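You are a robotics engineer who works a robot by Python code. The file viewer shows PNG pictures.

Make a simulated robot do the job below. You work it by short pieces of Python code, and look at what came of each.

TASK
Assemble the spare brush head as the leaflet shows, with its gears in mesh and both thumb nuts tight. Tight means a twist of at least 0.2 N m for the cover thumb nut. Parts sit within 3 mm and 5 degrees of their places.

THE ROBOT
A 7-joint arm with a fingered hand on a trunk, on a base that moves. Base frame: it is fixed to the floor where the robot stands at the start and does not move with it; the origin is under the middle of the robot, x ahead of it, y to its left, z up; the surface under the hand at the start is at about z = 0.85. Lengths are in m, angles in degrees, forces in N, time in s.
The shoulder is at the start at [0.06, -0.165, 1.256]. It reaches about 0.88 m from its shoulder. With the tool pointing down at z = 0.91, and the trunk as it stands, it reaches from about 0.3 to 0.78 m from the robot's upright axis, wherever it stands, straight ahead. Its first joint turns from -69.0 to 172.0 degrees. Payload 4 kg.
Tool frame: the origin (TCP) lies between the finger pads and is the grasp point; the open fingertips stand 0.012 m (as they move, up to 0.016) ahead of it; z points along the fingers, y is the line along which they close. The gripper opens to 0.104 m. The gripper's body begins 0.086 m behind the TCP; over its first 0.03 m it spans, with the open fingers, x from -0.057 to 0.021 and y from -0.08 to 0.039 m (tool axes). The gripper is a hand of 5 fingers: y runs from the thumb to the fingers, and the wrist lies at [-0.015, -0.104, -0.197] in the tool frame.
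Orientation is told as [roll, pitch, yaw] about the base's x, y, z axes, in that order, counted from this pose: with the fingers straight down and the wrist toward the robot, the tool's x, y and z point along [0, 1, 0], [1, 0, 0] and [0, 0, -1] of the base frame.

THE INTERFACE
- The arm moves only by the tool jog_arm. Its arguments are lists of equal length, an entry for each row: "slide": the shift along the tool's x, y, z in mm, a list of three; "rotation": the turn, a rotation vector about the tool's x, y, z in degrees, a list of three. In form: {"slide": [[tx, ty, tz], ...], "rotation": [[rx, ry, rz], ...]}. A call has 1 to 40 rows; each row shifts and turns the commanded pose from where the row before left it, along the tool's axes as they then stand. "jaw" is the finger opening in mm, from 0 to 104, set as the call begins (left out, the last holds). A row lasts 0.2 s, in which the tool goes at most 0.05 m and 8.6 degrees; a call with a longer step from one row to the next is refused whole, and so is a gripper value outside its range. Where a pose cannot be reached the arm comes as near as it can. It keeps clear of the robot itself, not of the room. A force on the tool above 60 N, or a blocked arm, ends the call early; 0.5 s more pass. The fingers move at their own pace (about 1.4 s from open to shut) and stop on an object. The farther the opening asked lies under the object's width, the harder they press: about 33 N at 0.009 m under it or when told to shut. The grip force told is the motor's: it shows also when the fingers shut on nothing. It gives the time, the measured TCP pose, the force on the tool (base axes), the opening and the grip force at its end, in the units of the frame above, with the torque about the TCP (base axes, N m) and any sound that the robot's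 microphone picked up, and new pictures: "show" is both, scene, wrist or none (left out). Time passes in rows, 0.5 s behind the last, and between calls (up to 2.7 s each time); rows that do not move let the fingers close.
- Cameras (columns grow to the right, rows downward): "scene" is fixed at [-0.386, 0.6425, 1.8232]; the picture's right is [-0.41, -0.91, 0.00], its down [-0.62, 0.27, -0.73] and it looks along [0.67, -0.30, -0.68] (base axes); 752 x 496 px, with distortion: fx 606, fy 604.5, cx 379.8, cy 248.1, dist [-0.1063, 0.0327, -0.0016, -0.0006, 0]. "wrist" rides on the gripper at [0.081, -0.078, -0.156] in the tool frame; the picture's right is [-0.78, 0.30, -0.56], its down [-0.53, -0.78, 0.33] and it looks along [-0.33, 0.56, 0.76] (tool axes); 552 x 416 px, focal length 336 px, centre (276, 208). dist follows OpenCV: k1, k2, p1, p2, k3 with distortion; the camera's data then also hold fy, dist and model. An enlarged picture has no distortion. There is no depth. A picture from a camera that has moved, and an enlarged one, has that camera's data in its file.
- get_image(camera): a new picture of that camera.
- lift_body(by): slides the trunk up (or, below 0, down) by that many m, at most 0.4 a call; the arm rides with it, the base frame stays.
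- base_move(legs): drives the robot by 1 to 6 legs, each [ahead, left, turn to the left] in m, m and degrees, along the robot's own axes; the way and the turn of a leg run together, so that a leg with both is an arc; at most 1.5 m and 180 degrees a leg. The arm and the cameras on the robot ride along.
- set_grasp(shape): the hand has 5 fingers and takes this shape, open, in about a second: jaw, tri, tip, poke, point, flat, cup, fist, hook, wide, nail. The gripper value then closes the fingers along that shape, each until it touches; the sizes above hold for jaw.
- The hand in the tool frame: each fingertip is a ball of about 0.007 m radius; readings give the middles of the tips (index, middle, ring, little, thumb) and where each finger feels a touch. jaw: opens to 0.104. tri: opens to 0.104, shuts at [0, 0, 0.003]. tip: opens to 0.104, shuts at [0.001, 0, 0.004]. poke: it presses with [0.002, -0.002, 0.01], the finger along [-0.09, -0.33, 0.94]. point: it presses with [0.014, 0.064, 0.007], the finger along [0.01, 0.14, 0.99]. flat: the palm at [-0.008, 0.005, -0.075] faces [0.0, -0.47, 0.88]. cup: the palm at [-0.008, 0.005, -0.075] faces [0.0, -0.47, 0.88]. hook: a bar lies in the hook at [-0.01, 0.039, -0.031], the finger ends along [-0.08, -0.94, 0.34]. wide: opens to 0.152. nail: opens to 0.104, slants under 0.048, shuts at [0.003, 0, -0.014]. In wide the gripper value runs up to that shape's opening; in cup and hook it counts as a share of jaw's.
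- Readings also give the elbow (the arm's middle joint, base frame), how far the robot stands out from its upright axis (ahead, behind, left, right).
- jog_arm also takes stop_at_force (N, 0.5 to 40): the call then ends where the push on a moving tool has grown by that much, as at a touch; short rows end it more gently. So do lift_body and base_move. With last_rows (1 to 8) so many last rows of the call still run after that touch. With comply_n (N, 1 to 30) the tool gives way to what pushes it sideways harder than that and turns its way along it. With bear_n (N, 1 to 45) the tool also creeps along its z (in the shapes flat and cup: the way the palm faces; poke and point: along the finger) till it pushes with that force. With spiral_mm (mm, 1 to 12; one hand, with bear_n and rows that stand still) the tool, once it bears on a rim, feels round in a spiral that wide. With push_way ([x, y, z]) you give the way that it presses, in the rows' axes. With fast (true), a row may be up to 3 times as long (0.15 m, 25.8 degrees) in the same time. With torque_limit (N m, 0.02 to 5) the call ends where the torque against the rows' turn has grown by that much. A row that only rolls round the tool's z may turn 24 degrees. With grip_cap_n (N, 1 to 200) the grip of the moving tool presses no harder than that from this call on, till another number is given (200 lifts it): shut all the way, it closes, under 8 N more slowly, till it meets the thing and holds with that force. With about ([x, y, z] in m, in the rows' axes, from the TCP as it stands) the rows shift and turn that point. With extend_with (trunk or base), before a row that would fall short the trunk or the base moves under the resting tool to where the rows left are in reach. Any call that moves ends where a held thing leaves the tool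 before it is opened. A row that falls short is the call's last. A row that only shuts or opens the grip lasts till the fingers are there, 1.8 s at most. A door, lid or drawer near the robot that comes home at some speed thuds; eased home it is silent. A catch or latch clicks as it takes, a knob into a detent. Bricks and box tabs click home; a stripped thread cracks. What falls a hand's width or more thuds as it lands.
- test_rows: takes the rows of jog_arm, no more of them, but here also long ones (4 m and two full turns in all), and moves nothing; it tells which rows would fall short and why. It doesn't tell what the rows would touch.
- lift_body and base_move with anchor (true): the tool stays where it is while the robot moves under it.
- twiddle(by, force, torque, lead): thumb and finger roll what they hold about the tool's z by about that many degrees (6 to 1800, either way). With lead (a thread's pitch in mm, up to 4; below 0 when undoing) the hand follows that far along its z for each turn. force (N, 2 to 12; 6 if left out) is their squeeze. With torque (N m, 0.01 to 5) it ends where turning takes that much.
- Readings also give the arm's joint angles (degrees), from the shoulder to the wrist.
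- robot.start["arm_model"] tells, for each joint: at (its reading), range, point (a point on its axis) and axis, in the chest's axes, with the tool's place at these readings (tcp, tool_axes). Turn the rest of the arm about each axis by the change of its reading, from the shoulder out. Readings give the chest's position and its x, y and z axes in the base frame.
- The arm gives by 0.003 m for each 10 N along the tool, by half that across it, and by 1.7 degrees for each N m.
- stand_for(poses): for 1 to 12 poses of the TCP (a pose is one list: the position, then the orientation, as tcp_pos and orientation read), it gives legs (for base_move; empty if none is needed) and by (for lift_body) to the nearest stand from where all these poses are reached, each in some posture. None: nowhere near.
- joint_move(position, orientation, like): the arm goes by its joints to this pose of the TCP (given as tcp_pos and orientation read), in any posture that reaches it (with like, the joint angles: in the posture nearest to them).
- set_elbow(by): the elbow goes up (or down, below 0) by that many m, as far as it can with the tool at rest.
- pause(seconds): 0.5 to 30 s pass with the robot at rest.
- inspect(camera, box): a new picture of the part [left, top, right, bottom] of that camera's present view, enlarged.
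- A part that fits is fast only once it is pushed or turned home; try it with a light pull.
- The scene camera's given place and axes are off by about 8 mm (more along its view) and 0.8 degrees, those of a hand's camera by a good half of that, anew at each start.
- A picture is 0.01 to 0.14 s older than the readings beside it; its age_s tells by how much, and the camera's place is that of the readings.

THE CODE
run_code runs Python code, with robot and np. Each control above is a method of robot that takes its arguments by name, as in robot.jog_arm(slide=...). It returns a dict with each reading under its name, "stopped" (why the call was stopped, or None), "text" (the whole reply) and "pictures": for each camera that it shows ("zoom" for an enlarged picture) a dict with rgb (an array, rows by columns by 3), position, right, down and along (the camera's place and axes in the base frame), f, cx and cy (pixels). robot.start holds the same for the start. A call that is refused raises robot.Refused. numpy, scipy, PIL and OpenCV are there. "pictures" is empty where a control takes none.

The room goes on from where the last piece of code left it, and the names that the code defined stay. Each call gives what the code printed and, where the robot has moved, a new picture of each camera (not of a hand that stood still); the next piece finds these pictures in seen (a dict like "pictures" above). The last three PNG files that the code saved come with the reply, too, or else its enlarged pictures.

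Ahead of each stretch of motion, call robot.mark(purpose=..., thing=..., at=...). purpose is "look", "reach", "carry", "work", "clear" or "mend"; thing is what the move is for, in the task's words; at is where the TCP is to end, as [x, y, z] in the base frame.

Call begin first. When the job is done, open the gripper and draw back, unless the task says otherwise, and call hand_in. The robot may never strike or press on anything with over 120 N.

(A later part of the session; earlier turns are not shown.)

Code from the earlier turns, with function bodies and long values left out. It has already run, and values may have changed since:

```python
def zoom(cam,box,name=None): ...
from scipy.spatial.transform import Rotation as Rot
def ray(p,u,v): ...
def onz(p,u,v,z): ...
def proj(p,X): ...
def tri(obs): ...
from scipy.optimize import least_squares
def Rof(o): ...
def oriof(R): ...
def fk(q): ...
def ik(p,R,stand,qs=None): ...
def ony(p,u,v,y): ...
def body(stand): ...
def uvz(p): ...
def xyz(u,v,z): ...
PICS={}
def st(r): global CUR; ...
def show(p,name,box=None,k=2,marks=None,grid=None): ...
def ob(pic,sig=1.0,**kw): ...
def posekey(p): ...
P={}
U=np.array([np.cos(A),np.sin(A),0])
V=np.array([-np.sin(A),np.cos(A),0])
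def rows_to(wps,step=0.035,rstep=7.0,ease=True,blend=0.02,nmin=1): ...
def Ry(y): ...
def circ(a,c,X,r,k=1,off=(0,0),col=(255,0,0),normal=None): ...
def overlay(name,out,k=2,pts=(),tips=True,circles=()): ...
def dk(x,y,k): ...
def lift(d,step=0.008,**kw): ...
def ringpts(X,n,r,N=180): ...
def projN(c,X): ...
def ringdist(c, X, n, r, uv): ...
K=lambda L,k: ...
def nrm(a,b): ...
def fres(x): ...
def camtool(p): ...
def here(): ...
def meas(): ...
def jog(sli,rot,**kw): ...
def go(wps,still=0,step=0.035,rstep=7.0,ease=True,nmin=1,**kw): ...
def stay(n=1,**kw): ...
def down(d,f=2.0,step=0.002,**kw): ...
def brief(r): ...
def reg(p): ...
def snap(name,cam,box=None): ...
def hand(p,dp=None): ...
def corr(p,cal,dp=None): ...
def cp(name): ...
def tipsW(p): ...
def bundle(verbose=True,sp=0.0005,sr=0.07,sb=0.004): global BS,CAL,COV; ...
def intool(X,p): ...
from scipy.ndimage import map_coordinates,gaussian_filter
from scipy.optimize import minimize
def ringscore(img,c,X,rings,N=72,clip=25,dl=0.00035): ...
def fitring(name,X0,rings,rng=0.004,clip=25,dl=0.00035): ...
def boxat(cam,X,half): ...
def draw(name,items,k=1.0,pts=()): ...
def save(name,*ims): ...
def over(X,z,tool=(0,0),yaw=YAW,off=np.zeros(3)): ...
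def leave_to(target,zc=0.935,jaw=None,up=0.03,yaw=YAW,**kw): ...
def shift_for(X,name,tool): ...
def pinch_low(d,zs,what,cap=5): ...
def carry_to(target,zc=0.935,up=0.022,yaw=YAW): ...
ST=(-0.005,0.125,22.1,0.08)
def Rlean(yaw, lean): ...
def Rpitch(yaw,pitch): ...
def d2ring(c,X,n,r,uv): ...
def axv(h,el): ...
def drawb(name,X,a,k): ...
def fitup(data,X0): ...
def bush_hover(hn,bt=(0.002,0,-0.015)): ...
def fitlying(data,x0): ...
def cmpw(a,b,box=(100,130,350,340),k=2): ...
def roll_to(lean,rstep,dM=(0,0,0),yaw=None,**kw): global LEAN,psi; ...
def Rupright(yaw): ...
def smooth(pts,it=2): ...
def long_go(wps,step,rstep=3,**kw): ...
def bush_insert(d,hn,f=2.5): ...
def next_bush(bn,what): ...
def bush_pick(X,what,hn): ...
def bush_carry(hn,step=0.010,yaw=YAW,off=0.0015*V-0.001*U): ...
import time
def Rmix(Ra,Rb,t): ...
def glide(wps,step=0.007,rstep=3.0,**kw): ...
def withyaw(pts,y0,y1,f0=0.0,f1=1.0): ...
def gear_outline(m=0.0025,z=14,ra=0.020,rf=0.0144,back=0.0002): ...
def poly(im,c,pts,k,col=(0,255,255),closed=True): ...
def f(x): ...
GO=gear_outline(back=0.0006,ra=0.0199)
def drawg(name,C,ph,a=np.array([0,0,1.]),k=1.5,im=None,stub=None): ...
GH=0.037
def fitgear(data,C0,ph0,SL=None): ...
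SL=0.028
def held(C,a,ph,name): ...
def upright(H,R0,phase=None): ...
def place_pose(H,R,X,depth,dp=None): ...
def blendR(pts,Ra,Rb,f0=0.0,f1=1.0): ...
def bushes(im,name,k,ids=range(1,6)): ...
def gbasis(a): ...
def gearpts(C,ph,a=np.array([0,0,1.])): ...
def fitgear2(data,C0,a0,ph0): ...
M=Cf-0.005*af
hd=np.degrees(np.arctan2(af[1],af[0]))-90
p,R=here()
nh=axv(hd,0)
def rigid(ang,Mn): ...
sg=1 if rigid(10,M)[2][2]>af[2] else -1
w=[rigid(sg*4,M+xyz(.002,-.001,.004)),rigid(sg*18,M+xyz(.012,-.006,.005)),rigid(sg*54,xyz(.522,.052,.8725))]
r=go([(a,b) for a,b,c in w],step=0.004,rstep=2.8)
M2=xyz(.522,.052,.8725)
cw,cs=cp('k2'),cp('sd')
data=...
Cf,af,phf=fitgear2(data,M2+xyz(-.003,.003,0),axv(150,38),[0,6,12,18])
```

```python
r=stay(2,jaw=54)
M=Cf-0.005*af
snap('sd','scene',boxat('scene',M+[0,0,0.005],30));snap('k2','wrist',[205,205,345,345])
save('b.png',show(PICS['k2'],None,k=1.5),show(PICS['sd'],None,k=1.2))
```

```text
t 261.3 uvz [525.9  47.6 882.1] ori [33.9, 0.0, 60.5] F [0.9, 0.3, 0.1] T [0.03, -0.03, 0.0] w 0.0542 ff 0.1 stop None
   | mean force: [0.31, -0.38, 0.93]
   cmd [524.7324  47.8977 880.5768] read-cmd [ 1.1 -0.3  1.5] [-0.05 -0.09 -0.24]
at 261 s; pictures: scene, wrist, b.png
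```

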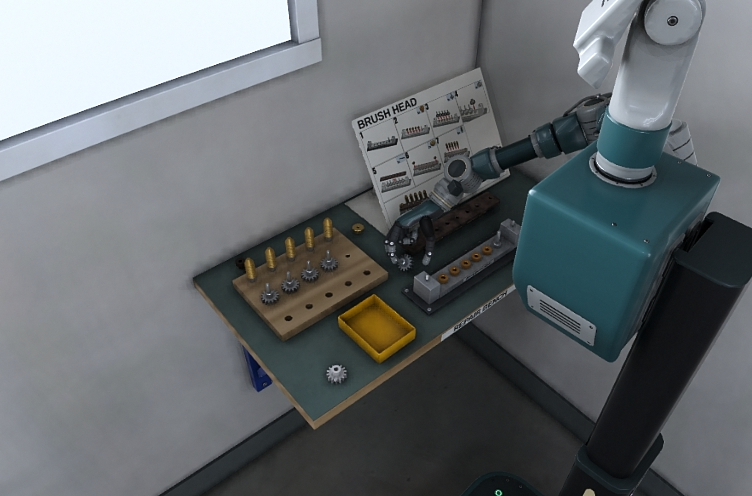

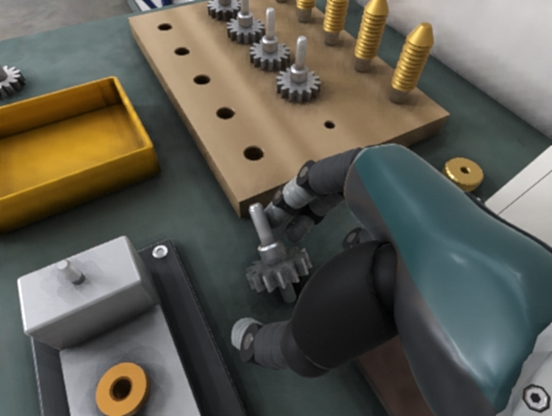

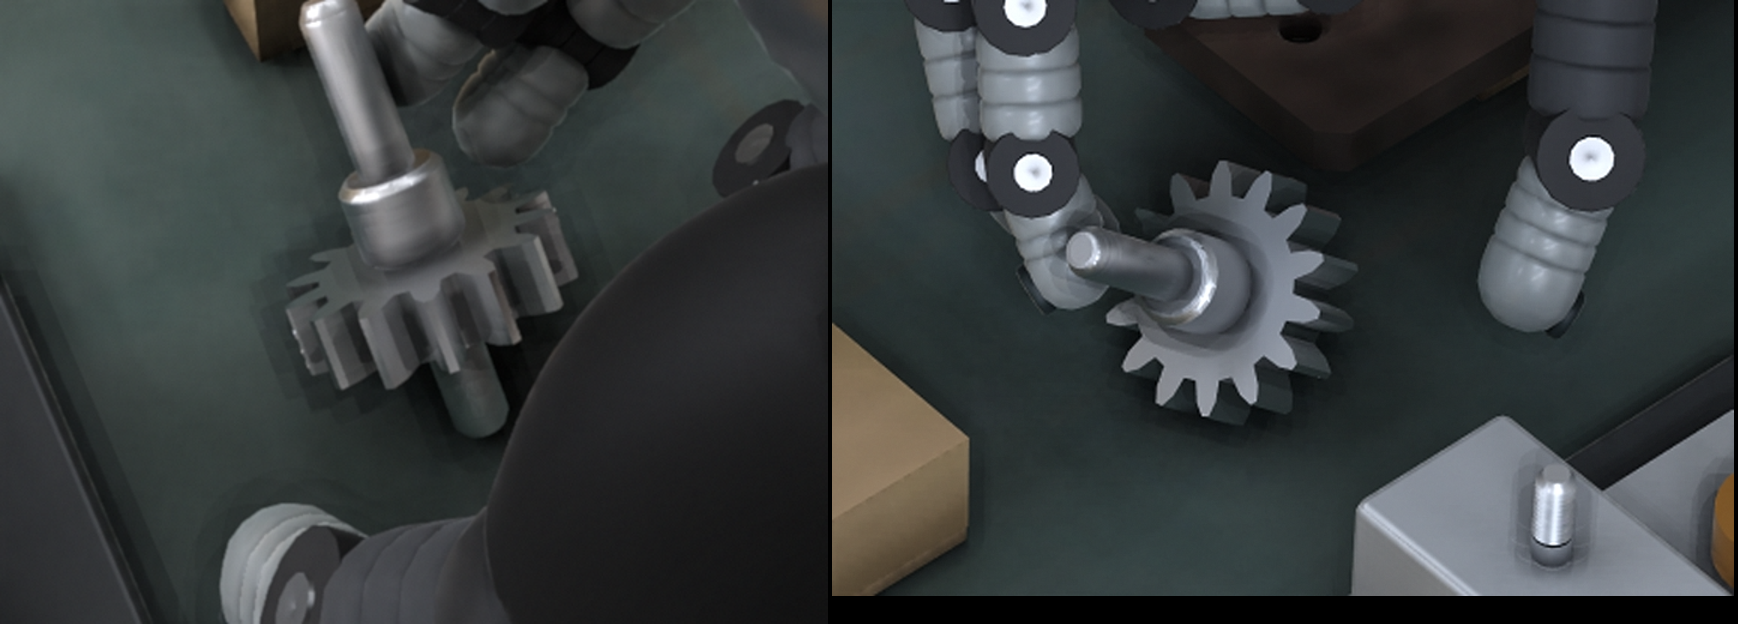

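```python
cw,cs=cp('k2'),cp('sd')
data=[(cw,'top',K([(329,5)],1.5)),(cw,'stub',K([(485,420)],1.5)),(cw,'tipb',K([(343,388),(389,388),(451,367),(514,342),(559,308),(576,280)],1.5)),(cw,'tip',K([(316,322),(363,320),(426,299),(488,272),(533,238)],1.5)),
      (cs,'tip',K([(389,162),(436,172),(473,206),(491,259),(486,316),(461,367),(420,403),(372,416),(326,403),(291,368),(274,317),(305,212),(343,175)],1.2)),(cs,'top',K([(251,249)],1.2))]
Cf,af,phf=fitgear2(data,M+xyz(.01,.005,0),axv(105,42),[0,6,12,18])
hdg=np.degrees(np.arctan2(af[1],af[0]));el=np.degrees(np.arcsin(af[2]))
print('heading',hdg,'elev',el,'top',uvz(Cf+af*GH)*1000,'lowest',gearpts(Cf-0.01*af,phf,af)[:,2].min())
save('b.png',drawg('k2',Cf,phf,af,stub=SL),drawg('sd',Cf,phf,af,k=1.2,stub=SL))
M=Cf-0.005*af;print(uvz(M)*1000)
for th in (20,30,48): print(th,ik(M,Rlean(hdg-90,th),ST))
print([ (uvz(t)*1000).round(1) for t in tipsW(PICS['sd'])])
```

```text
gear top [534.58  56.56 869.98] axis [0.004 0.733 0.68 ] phase 8.0 stub [534.46  36.04 850.93] rms 0.41
heading 106.35186084491399 elev 42.871557530934595 top [534.7453  83.6776 895.15  ] lowest 0.8486820568388339
[534.5583  52.8972 866.575 ]
20 (array([ 16.3965,  20.8829, -44.0971, 100.5821, -13.2249, -86.1748,  42.9717]), np.float64(0.0007926659281743952), np.float64(28.825247262899907))
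30 (array([ 17.1531,  15.9327, -45.7356,  96.0168, -22.4825, -91.1291,  38.1658]), np.float64(0.006329779271745663), np.float64(23.87087056938313))
48 (array([ 19.1754,   8.724 , -49.8588,  84.7672, -37.2744, -97.2501,  31.9185]), np.float64(0.002261692290019594), np.float64(17.749916711745072))
[array([544.5,  77.5, 882.3]), array([554.3,  67.9, 873.9]), array([556.8,   5. , 914.1]), array([565.8,  -5.5, 913.5]), array([499.2,  24.7, 878.5])]
at 261 s; pictures: b.png
```

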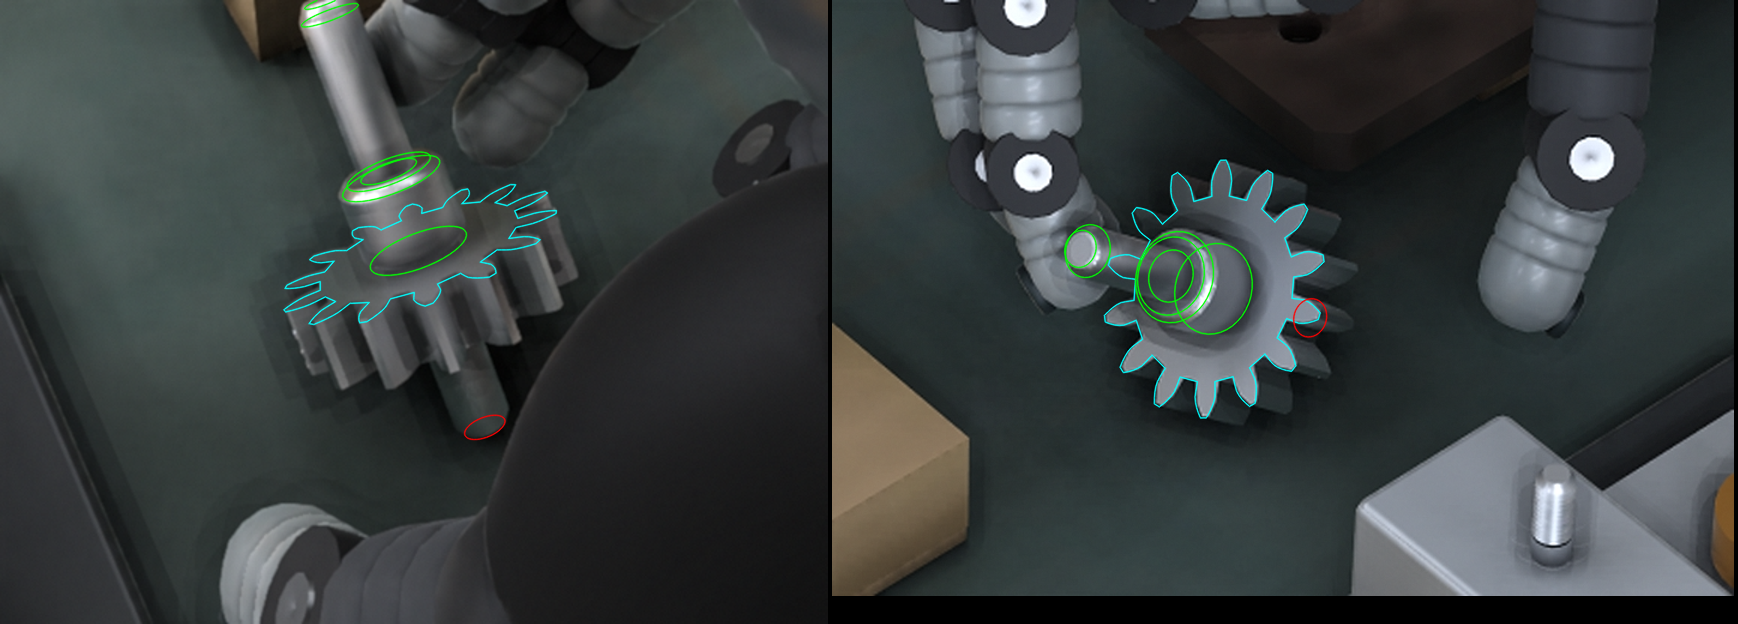

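```python
def rimgrip(M,a,th,pitch):
    hd=np.degrees(np.arctan2(a[1],a[0]))-90
    R=Rot.from_rotvec(a*np.radians(pitch)).as_matrix()@Rlean(hd,th)
    return M-R@np.array([0,0,0.0033]),R
G,Rq=rimgrip(M,af,35,-9)
for t in ([0.009,0.033,0.0038],[-0.009,0.033,0.0038],[0,-0.034,0.0027]):
    X=G+Rq@np.array(t);print(uvz(X)*1000,'axial',(X-M)@af*1000,'up',(X-M)@gbasis(af)[0]*1000)
assert (G+Rq@np.array([0.009,0.033,0.0038]))[2]>0.860
robot.mark(purpose='mend',thing='fallen shaft gear',at=list(G))
dp=xyz(0.0017,0.0,0.001)
r=go([(xyz(.530,.047,.884),Rlean(50,-28)),(xyz(.533,.051,.884),Rlean(25,0)),(G-dp+[0,0,0.012],Rq)],step=0.008,rstep=6.5)
snap('sd','scene',boxat('scene',M+[0,0,0.005],30));snap('k2','wrist',[195,205,335,345])
save('b.png',drawg('k2',Cf,phf,af,stub=SL),drawg('sd',Cf,phf,af,k=1.2,stub=SL))
save('a.png',show(PICS['k2'],None,k=1.5),show(PICS['sd'],None,k=1.2))
```

```text
[568.5656  56.1894 864.867 ] axial 1.402095778268142 up -3.6322011139405364
[565.7239  41.609  875.0326] axial -2.3797748368117055 up 13.749358611476184
[500.9819  57.0651 863.1674] axial 0.5866074351261903 up -5.194261494296074
t 266.5 uvz [532.5  54.5 881.8] ori [-35.0, -6.5, 10.1] F [-0.1, 0.8, 0.1] T [0.0, 0.01, 0.0] w 0.0542 ff 0.1 stop None
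   cmd [532.7614  54.7964 880.272 ] read-cmd [-0.2 -0.3  1.5] [-0.36  0.02 -0.14]
at 266 s; pictures: scene, wrist, b.png, a.png
```

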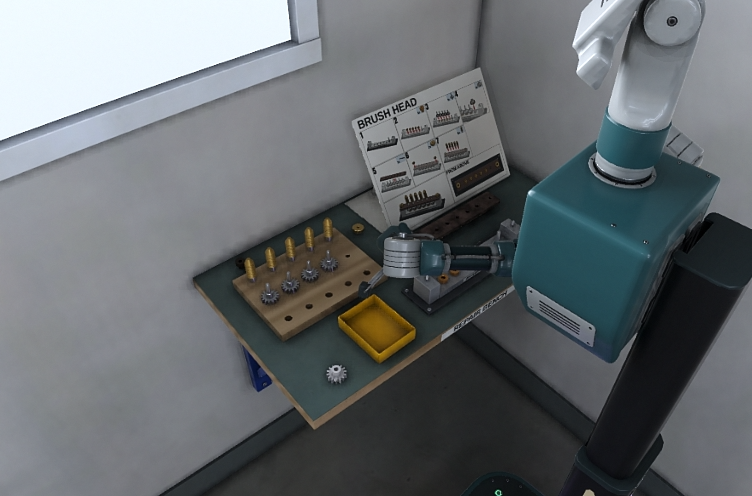

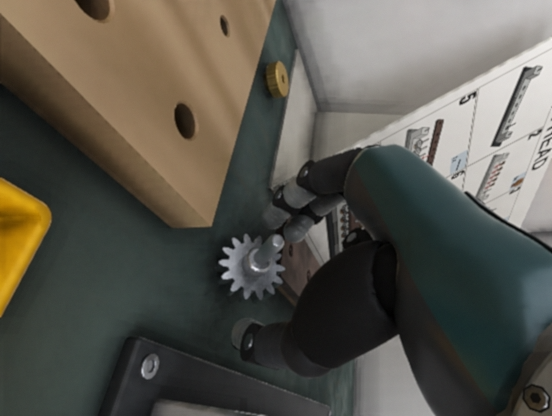

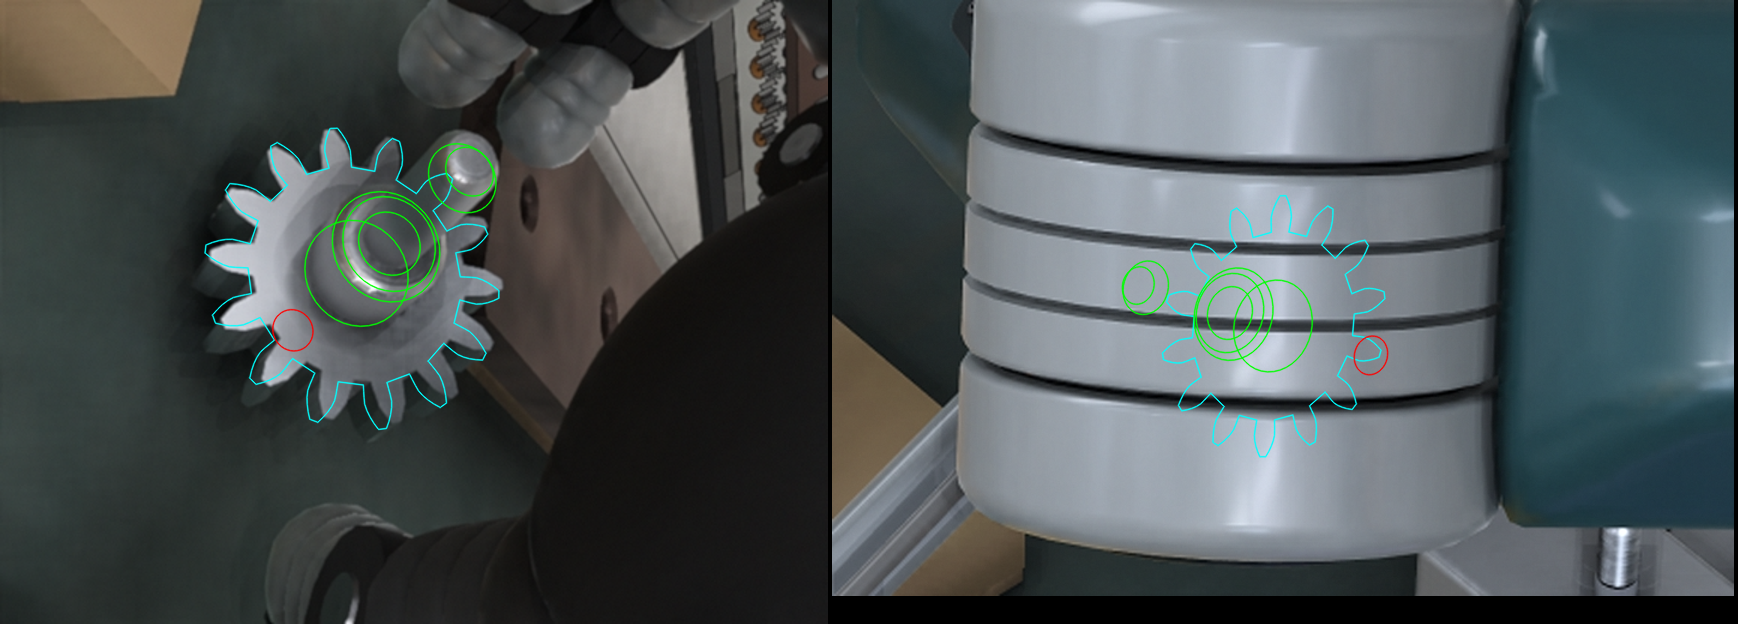

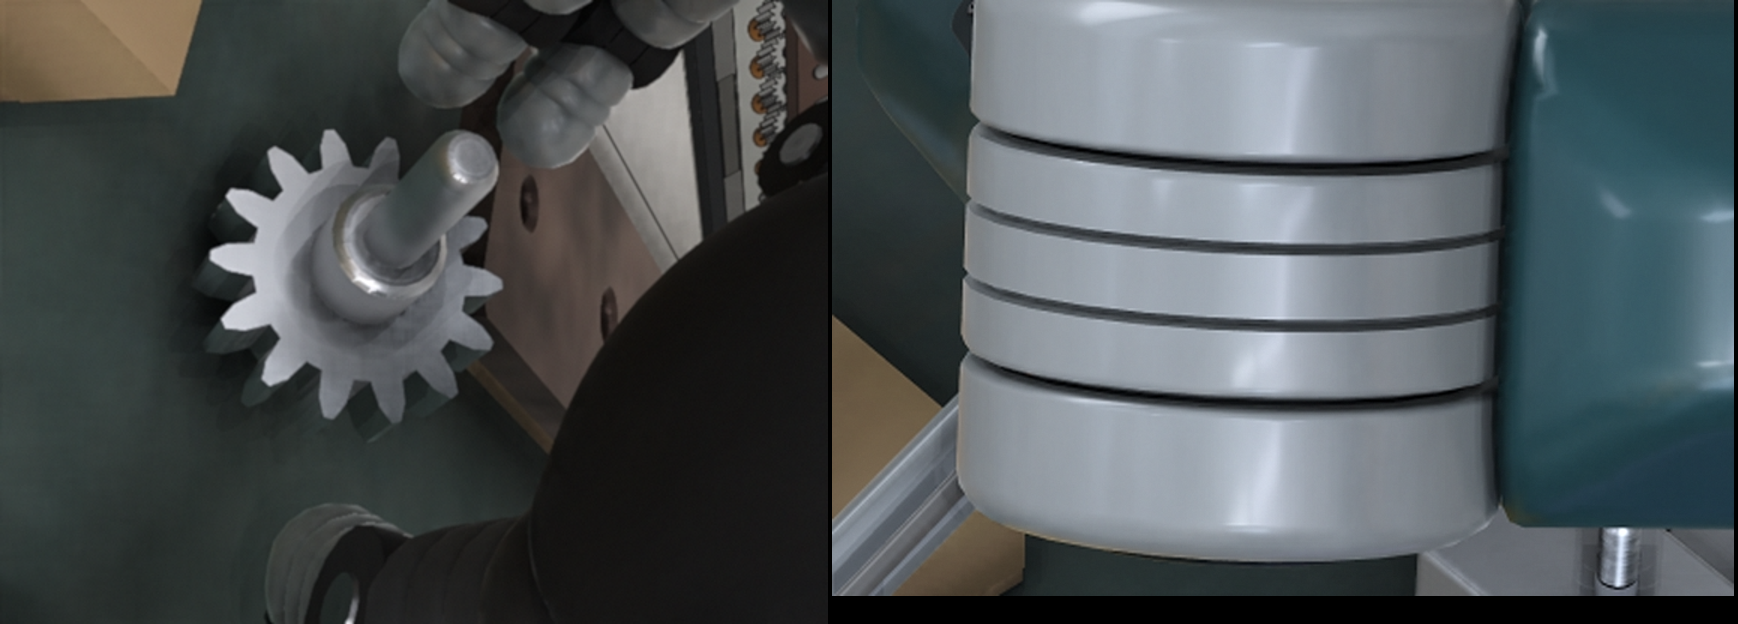

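```python
cw=cp('k2')
tw=K([(329,130),(272,147),(228,192),(210,255),(224,323),(267,385),(330,418),(396,421),(455,396),(492,347),(503,285),(486,220),(392,139)],1.5)
def f(x):
    C=xyz(x[0]/1000,x[1]/1000,x[4]/1000);a=axv(x[2],x[5]);e1,e2=gbasis(a);t=np.radians(x[3]+np.arange(14)*360/14)
    q=projN(cw,C+0.0198*(np.cos(t)[:,None]*e1+np.sin(t)[:,None]*e2));out=[]
    for p_ in tw: out+=list(q[np.linalg.norm(q-p_,axis=1).argmin()]-p_)
    out+=list(2*(proj(cw,C+a*GH)-dk(473,157,1.5)));return out+[(x[4]-870.3)*3,(x[5]-42.9)*2]
s=least_squares(f,[534.6,56.6,106,10,870.3,42.9]);print(s.x,np.std(s.fun))
Cf=xyz(s.x[0]/1000,s.x[1]/1000,s.x[4]/1000);af=axv(s.x[2],s.x[5]);phf=s.x[3];M=Cf-0.005*af
save('b.png',drawg('k2',Cf,phf,af,stub=SL))
T_,R_=hand(PICS['k2']);dp=T_-here()[0];print('dp',uvz(dp)*1000)
G,Rq=rimgrip(M,af,35,-11)
e1,e2=gbasis(af)
for t in ([0.009,0.024,0.0038],[-0.009,0.024,0.0038],[0,-0.026,0.0027]):
    X=G+Rq@np.array(t);an=np.degrees(np.arctan2((X-M)@e2,(X-M)@e1));print(uvz(X)*1000,'axial',(X-M)@af*1000,'angle from tooth',((an-phf)%(360/14)).round(1))
print(uvz(G-dp)*1000,oriof(Rq))
```

```text
[535.0981  56.0167 103.577   12.927  870.3603  42.232 ] 0.6454849629426338
dp [-0.5531 -0.9999  0.8718]
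[560.3262  54.8362 864.9395] axial 1.5013978889563608 angle from tooth 9.3
[556.1901  40.5123 875.025 ] axial -2.4766708315297943 angle from tooth 20.5
[509.5873  57.3867 863.816 ] axial 0.5851637655439491 angle from tooth 14.9
[535.4141  55.2265 868.8211] [-34.4708  -8.122    6.1335]
at 266 s; pictures: b.png
```

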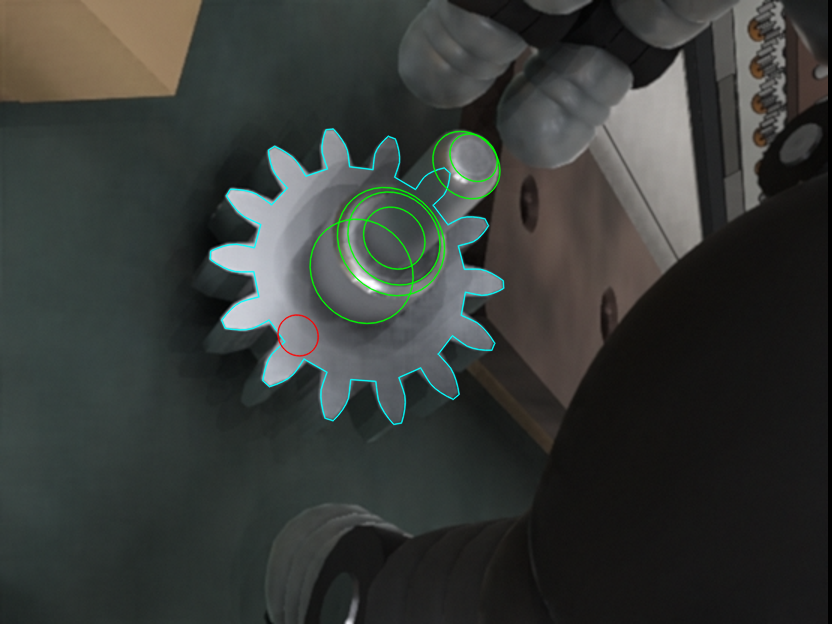

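```python
G,Rq=rimgrip(M-0.0005*af,af,35,-12.5)
r=go([(G-dp,Rq)],step=0.004,rstep=3,ease=False,stop_at_force=3)
RB=[205,205,345,345]
snap('k0','wrist',RB)
if not r['stopped']:
    r=stay(2,jaw=0,grip_cap_n=7);print(r['fingertips'])
snap('k1','wrist',RB)
save('b.png',drawg('k0',Cf,phf,af,stub=SL),drawg('k1',Cf,phf,af,stub=SL))
```

```text
t 267.7 uvz [535.5  55.  869.3] ori [-34.6, -9.4, 5.2] F [-0.1, 1.2, 0.3] T [0.01, -0.04, -0.02] w 0.0542 ff 0.1 stop None
   cmd [535.3754  54.8605 868.4821] read-cmd [0.1 0.2 0.8] [-0.26 -0.2   0.05]
t 269.7 uvz [535.5  54.8 869.4] ori [-34.6, -9.4, 5.3] F [0.5, 0.4, -0.4] T [-0.01, 0.03, 0.02] w 0.0292 ff 4.5 stop None
   | mean force: [-0.04, 0.18, 0.16]
   | touch: [[0.0078, 0.0158, 0.0035], [-0.0057, 0.0183, 0.0044], -, -, [0.0, -0.0204, 0.0028]]
   cmd [535.3754  54.8605 868.4821] read-cmd [ 0.2 -0.   0.9] [-0.26 -0.2   0.15]
[[0.0092, 0.0208, 0.004], [-0.0092, 0.0224, 0.0042], [-0.0248, -0.0069, -0.0616], [-0.0362, -0.0068, -0.0683], [0.0005, -0.0265, 0.0027]]
at 270 s; pictures: scene, wrist, b.png
```

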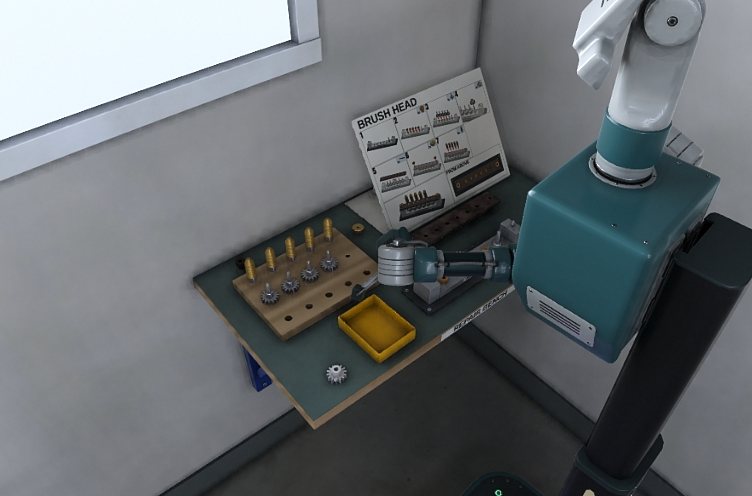

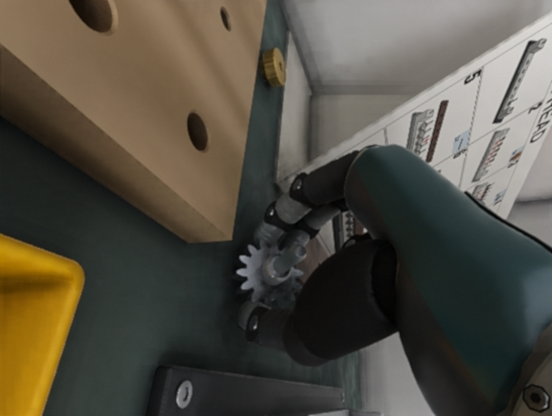

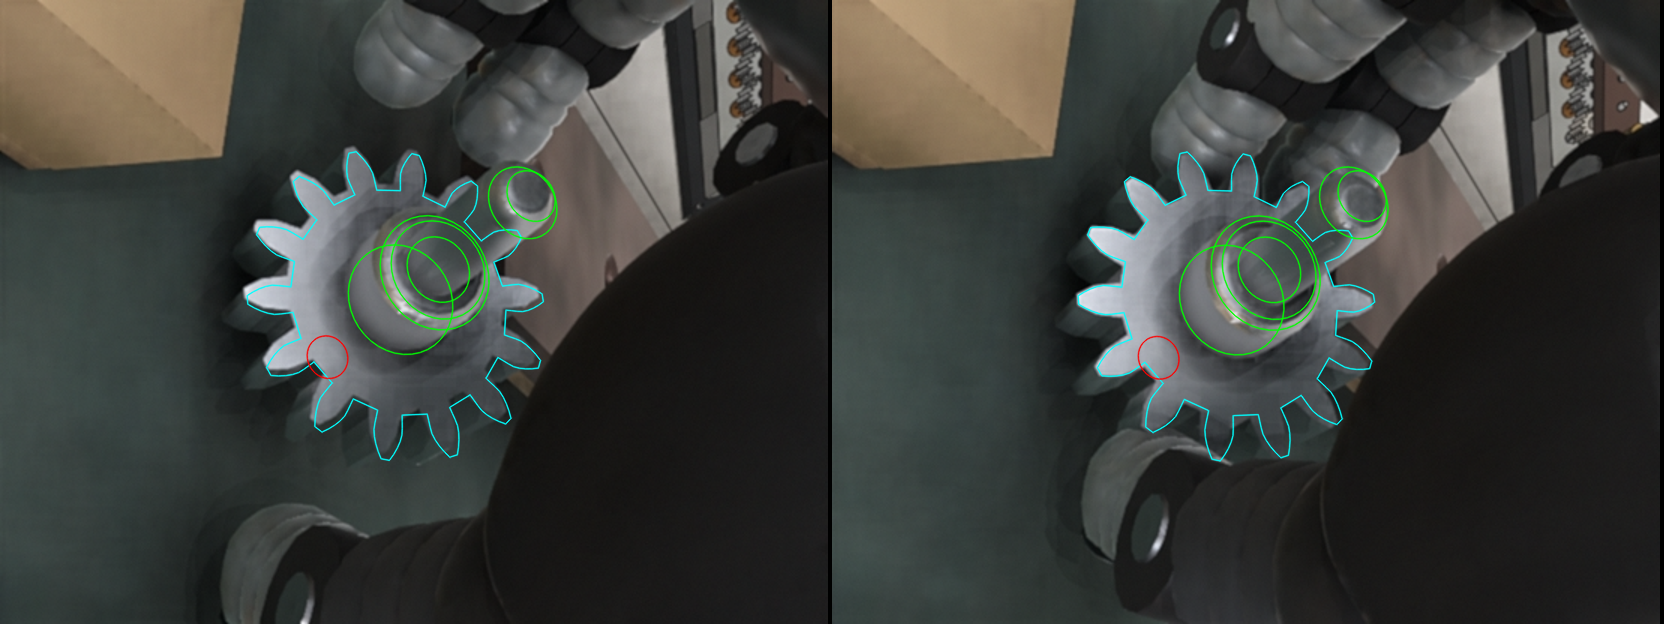

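```python
def held(C,a,ph,name):
    T,R=hand(PICS[name]);e1,e2=gbasis(a);t=np.radians(ph)
    return dict(C=R.T@(C-T),a=R.T@a,e=R.T@(np.cos(t)*e1+np.sin(t)*e2),dR=R@PICS[name]['cmd'][1].T,dp=T-PICS[name]['cmd'][0])
H=held(Cf,af,phf,'k1');p,R=here()
Rt=upright(H,R);print(oriof(Rt))
Rt=Rot.from_rotvec([0,0,np.radians(12)]).as_matrix()@Rt;print(oriof(Rt))
g=place_pose(H,Rt,xyz(.505,.038,.866),SL);print(uvz(g)*1000)
robot.mark(purpose='carry',thing='first shaft gear',at=list(place_pose(H,Rt,P['h1']+[0,0,0.009],0.010)))
r=go([(p+[0,0,0.008],R),(p*0.6+g*0.4+[0,0,0.006],Rmix(R,Rt,0.4)),(g,Rt)],step=0.004,rstep=3);print(r['fingertips'])
snap('k2','wrist',RB);cmpw('k1','k2',(100,50,450,400),1.5)
```

```text
[12.7834 -0.0709  0.8916]
[12.7834 -0.0709 12.8916]
[505.4986  38.7284 890.8998]
t 274.2 uvz [505.1  37.9 891.9] ori [12.4, -0.2, 12.9] F [0.4, 0.6, -1.1] T [-0.02, -0.04, 0.02] w 0.0292 ff 6.6 stop None
   | touch: [[0.0079, 0.0161, 0.0037], [-0.0062, 0.0168, 0.004], -, -, [0.001, -0.0213, 0.0023]]
   cmd [505.4986  38.7284 890.8998] read-cmd [-0.4 -0.9  1. ] [-0.34 -0.21  0.01]
[[0.0089, 0.0193, 0.0033], [-0.0092, 0.0224, 0.0042], [-0.0255, -0.0043, -0.0653], [-0.037, -0.0042, -0.0696], [0.0004, -0.0256, 0.0037]]
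at 274 s; pictures: scene, wrist, a.png
```

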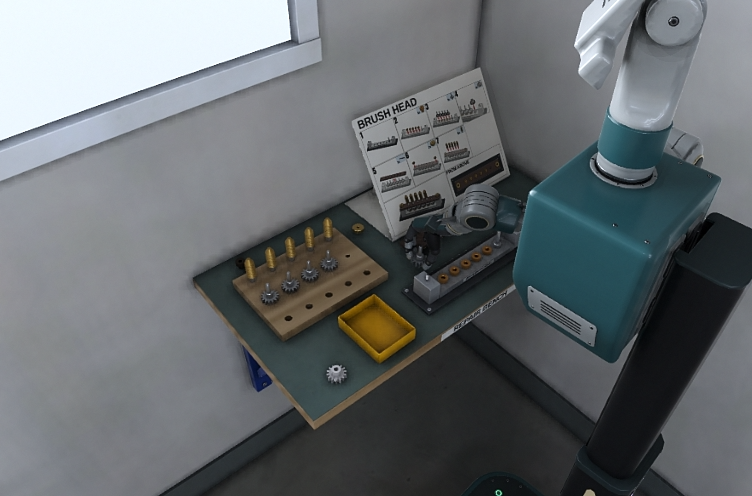

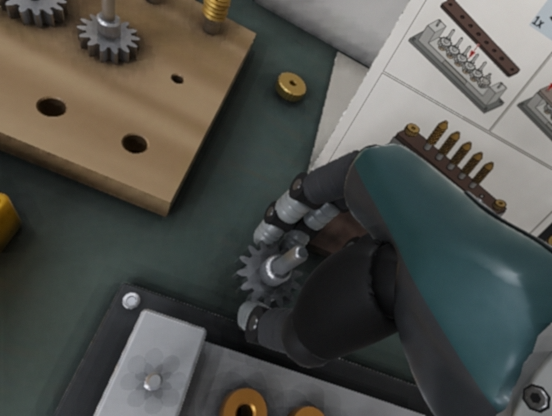

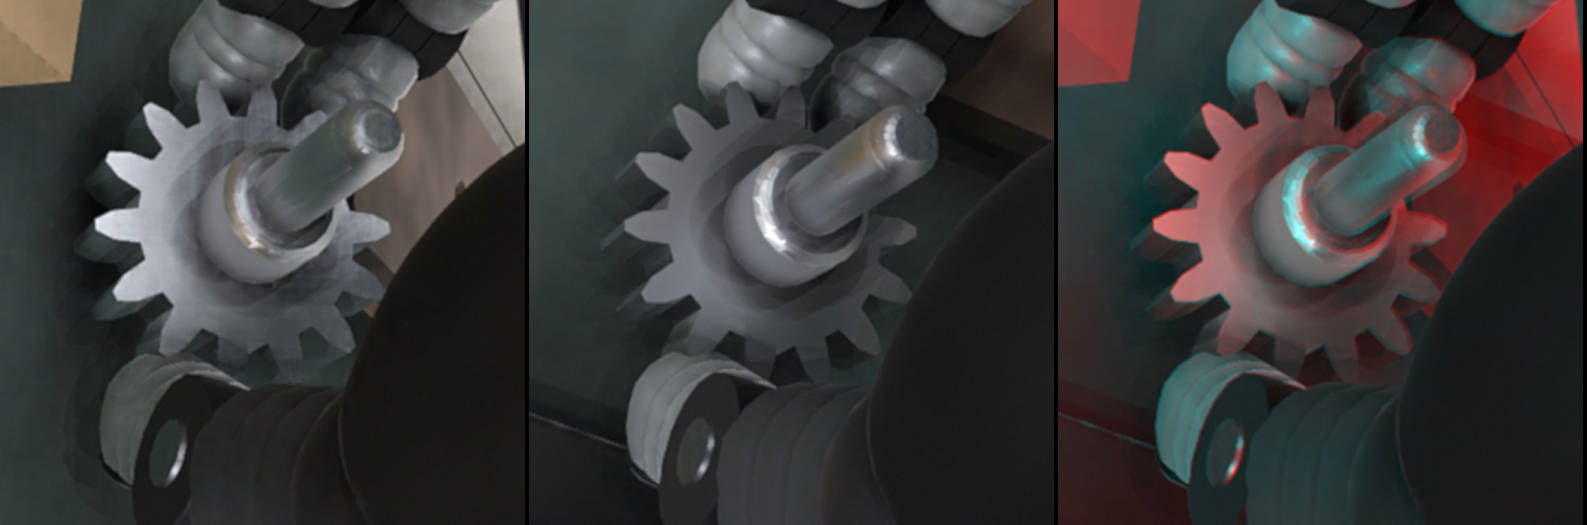

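```python
p,R=here()
g=place_pose(H,R,P['h1']+[0,0,0.009+0.006],SL,dp=xyz(0.0005,-0.0005,0.0005));print(uvz(g)*1000)
pts=smooth([p,np.r_[(p*0.7+g*0.3)[:2],g[2]+0.002],g+xyz(.012,0,.002),g])
r=go([(q,R) for q in pts],step=0.007)
snap('k3','wrist',RB);snap('sg','scene',boxat('scene',P['h1']+[0,0,0.035],32))
def gearnow(H,name):
    T_,R_=hand(PICS[name]);C=T_+R_@H['C'];a=R_@H['a'];e=R_@H['e'];e1,e2=gbasis(a);return C,a,np.degrees(np.arctan2(e@e2,e@e1))
C,a,ph=gearnow(H,'k3');print(uvz(C-a*SL)*1000,uvz(a),ph)
save('b.png',bushes(drawg('k3',C,ph,a,stub=SL),'k3',1.5),bushes(drawg('sg',C,ph,a,k=1.2,stub=SL),'sg',1.2))
save('a.png',show(PICS['k3'],None,k=1.5),show(PICS['sg'],None,k=1.2))
```

```text
[438.0833  29.6486 911.542 ]
t 277.2 uvz [438.3  28.5 913.1] ori [12.4, -0.3, 12.8] F [-0.4, 0.5, -0.9] T [-0.03, -0.03, 0.0] w 0.029 ff 6.6 stop None
   | touch: [[0.0078, 0.0158, 0.0044], [-0.0057, 0.0181, 0.0036], -, -, [0.0, -0.021, 0.0037]]
   cmd [438.0833  29.6486 911.542 ] read-cmd [ 0.2 -1.2  1.6] [-0.32 -0.31 -0.09]
[437.0929  29.3543 887.1969] [0.0005 0.0015 1.    ] -68.4680185520014
at 277 s; pictures: scene, wrist, b.png, a.png
```

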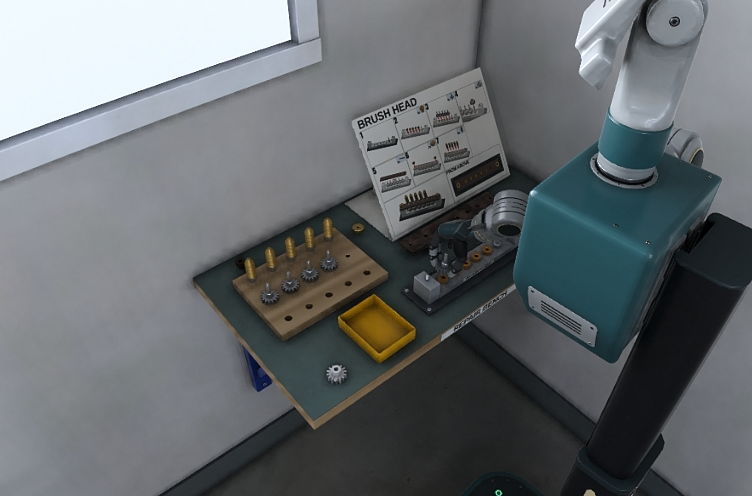

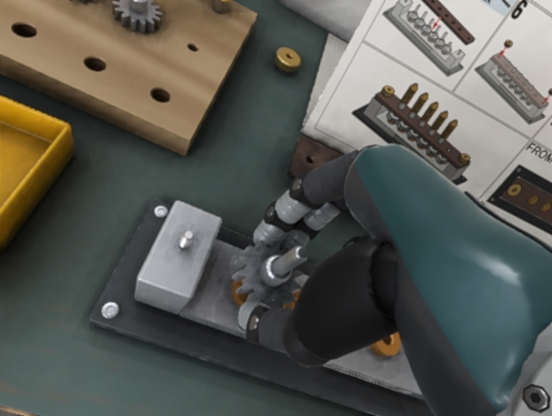

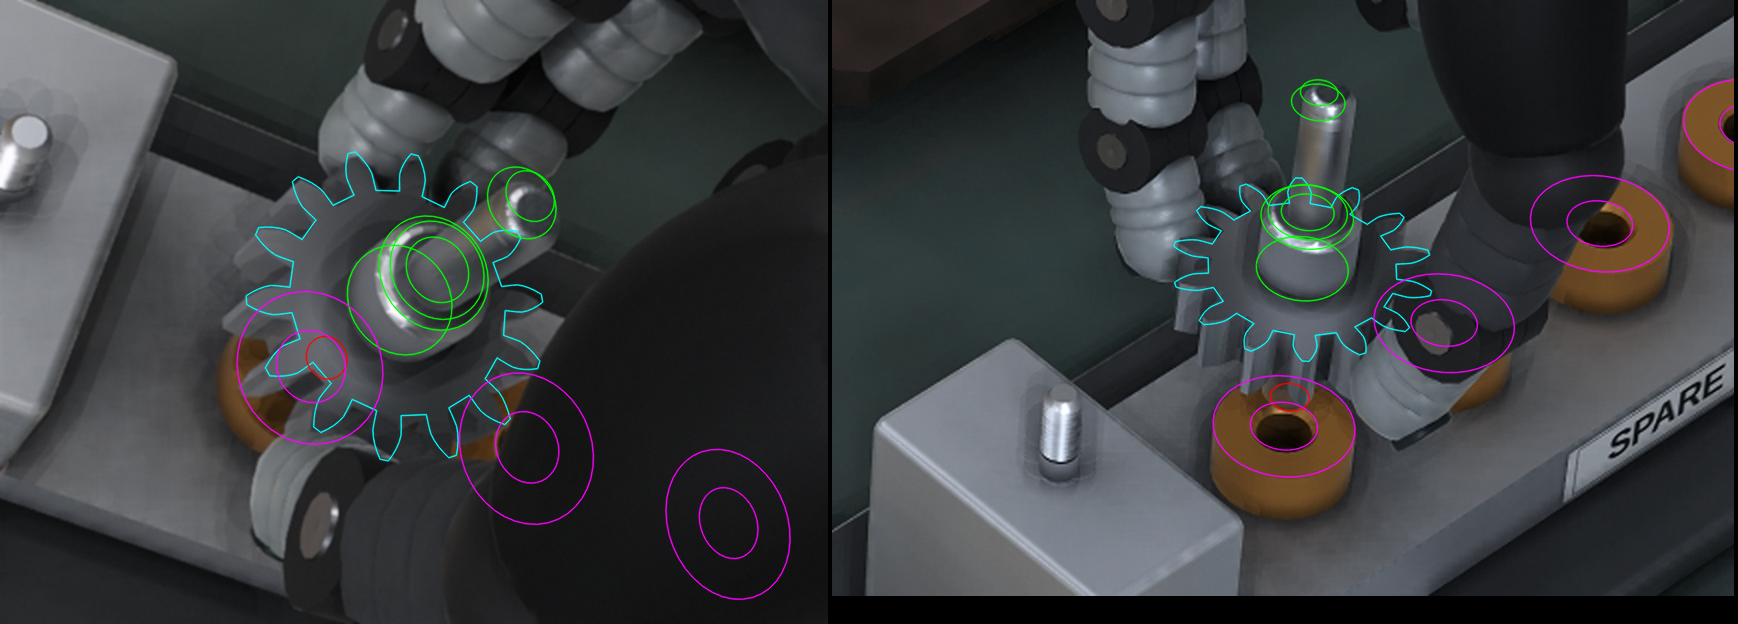

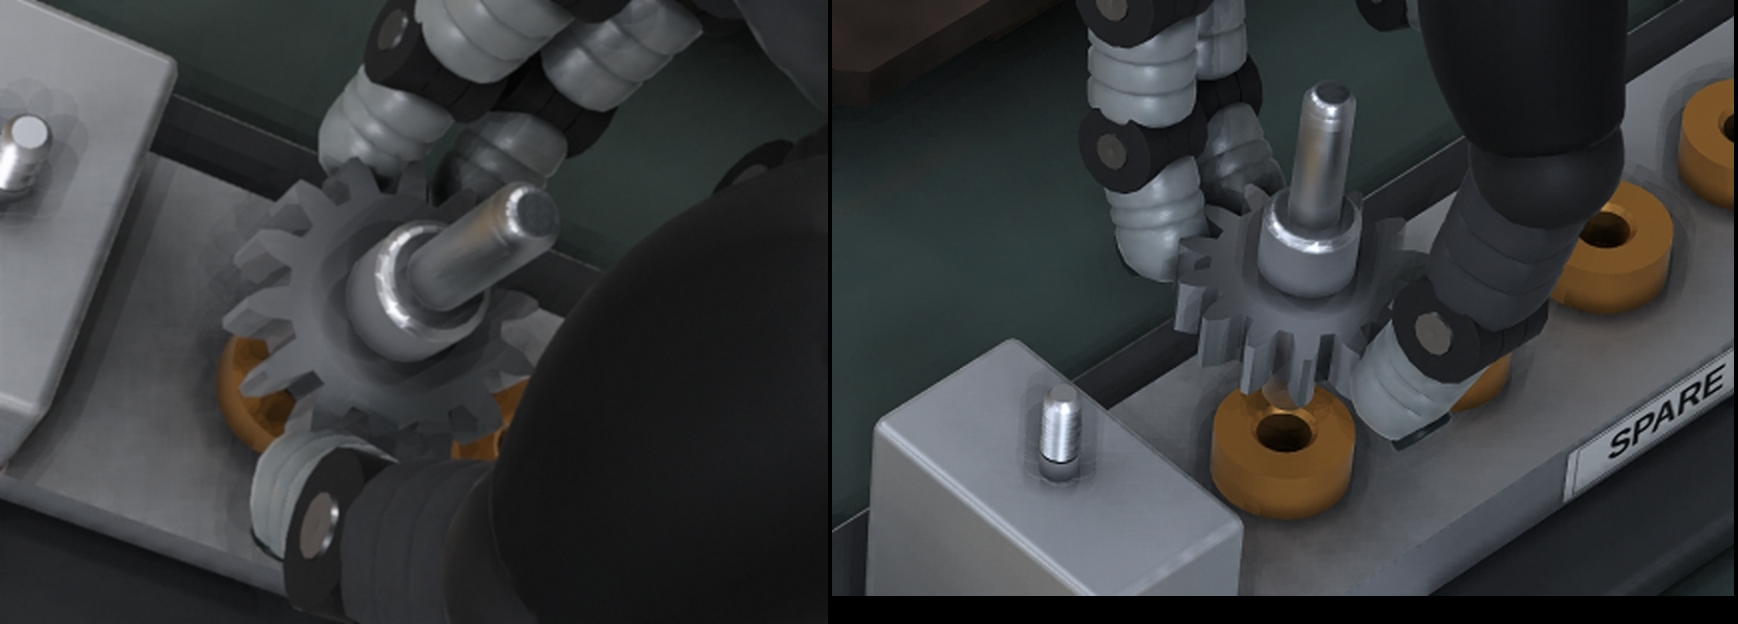

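```python
def _gsamples():
    pts=[];nr=[]
    xy=np.c_[GO[:,0]*np.cos(GO[:,1]),GO[:,0]*np.sin(GO[:,1])]
    for i in range(len(xy)):
        a_,b_=xy[i],xy[(i+1)%len(xy)];m=(a_+b_)/2
        if np.hypot(*m)<0.0158: continue
        t=(b_-a_)/np.linalg.norm(b_-a_);pts.append(m);nr.append([t[1],-t[0]])
    return np.array(pts),np.array(nr)
GS,GN=_gsamples()
def edge(img,c,X,N,dl,clip):
    a_=projN(c,X-N*dl);b_=projN(c,X+N*dl)
    d=np.sqrt(sum((map_coordinates(img[...,k],a_.T[::-1],order=1,mode='nearest')-map_coordinates(img[...,k],b_.T[::-1],order=1,mode='nearest'))**2 for k in range(3)))
    return np.minimum(d,clip)
def gearscore(img,c,C,a,ph,dl,loose=False):
    e1,e2=gbasis(a);t=np.radians(ph);f1=np.cos(t)*e1+np.sin(t)*e2;f2=np.cross(a,f1)
    X=C+GS[:,:1]*f1+GS[:,1:]*f2;N=GN[:,:1]*f1+GN[:,1:]*f2
    s=edge(img,c,X,N,dl,14).mean()*2.0
    if loose: return s
    v=C-c['position'];side=np.cross(a,v);side/=np.linalg.norm(side);far=np.cross(side,a);far*=np.sign(far@v)
    h=np.linspace(0.016,GH-0.004,12)[:,None]
    for sg in (1,-1): s+=0.22*edge(img,c,C+a*h+sg*side*0.004,np.tile(side,(12,1)),dl,20).mean()
    t=np.linspace(0,2*np.pi,24,endpoint=False)[:,None];E=np.cos(t)*e1+np.sin(t)*e2
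    s+=0.25*edge(img,c,C+a*GH+E*0.0026,E,dl,25).mean()
    t=np.linspace(-1.2,1.2,16)[:,None];E=-np.cos(t)*far+np.sin(t)*side
    s+=0.2*edge(img,c,C+E*0.007,E,dl,15).mean()
    return s
def autogear(names,C0,a0,ph0,fixtilt=False,fixz=False,loose=False,seed=0,nstart=6):
    D=[(cp(n),PICS[n]['rgb'].astype(np.float32)) for n in names];rng=np.random.default_rng(seed)
    def un(x): return C0+xyz(x[0],x[1],0 if fixz else x[2])/1000,(a0 if fixtilt else (lambda a:a/np.linalg.norm(a))(a0+(x[3]*U+x[4]*V)*0.03)),ph0+x[5]*3
    def mk(dl):
        I=[(c,gaussian_filter(im,(s_,s_,0))) for c,im in D for s_ in [max(0.7,0.6*dl*c['f']/np.linalg.norm(C0-c['position']))]]
        return lambda x:-sum(gearscore(im,c,*un(x),dl,loose) for c,im in I)+0.02*(x[:5]**2).sum()
    f1,f2=mk(0.0005),mk(0.00022);res=[]
    for i in range(nstart):
        x=rng.normal(0,0.6,6)*(i>0)
        for f_,st_ in ((f1,0.6),(f2,0.25)):
            o=minimize(f_,x,method='Nelder-Mead',options=dict(xatol=0.02,fatol=0.005,maxfev=500,initial_simplex=np.vstack([x,x+np.eye(6)*st_])));x=o.x
        res.append((o.fun,x))
    res.sort(key=lambda r:r[0]);C,a,ph=un(res[0][1])
    print('scores',[round(-r[0],1) for r in res],'gear top',(uvz(C)*1000).round(2),'tilt',np.degrees(uvz(a)[:2]).round(1),'phase',round(ph%(360/14),1),'stub',(uvz(C-a*SL)*1000).round(2))
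    return C,a,ph
t0=time.time()
C1,a1,ph1=autogear(['k3','sg'],C,a,ph);print(time.time()-t0)
cw,cs=cp('k3'),cp('sg')
data=[(cw,'top',K([(537,207)],1.5)),(cw,'tip',K([(350,159),(297,180),(262,235),(250,300),(270,372),(417,158),(540,305)],1.5)),(cs,'top',K([(499,93)],1.2)),(cs,'tip',K([(347,248),(345,285),(372,323),(413,347),(472,358),(366,208),(415,185),(527,190),(573,220)],1.2)),(cs,'stub',K([(453,396)],1.2))]
C2,a2,ph2=fitgear2(data,C,a,ph)
print('stud',(proj(cw,P['sL'])+.5)*1.5,'seen (30,131)',uvz(onz(cw,*dk(30,131,1.5),P['sL'][2])-P['sL'])*1000, 'h1',uvz(P['h1'])*1000)
save('b.png',drawg('k3',C1,ph1,a1,stub=SL),drawg('sg',C1,ph1,a1,k=1.2,stub=SL))
```

```text
scores [np.float64(75.6), np.float64(75.5), np.float64(75.1), np.float64(60.6), np.float64(60.1), np.float64(51.6)] gear top [436.18  29.68 916.05] tilt [-1.5 -1.5] phase 8.1 stub [436.91  30.42 888.07]
13.287853240966797
gear top [436.8   29.19 914.96] axis [-0.016 -0.026  1.   ] phase 8.3 stub [437.26  29.91 886.97] rms 0.35
stud [ 29.0084 130.3331] seen (30,131) [-0.0669 -0.2068  0.    ] h1 [437.5768  29.5265 871.5442]
at 277 s; pictures: b.png
```

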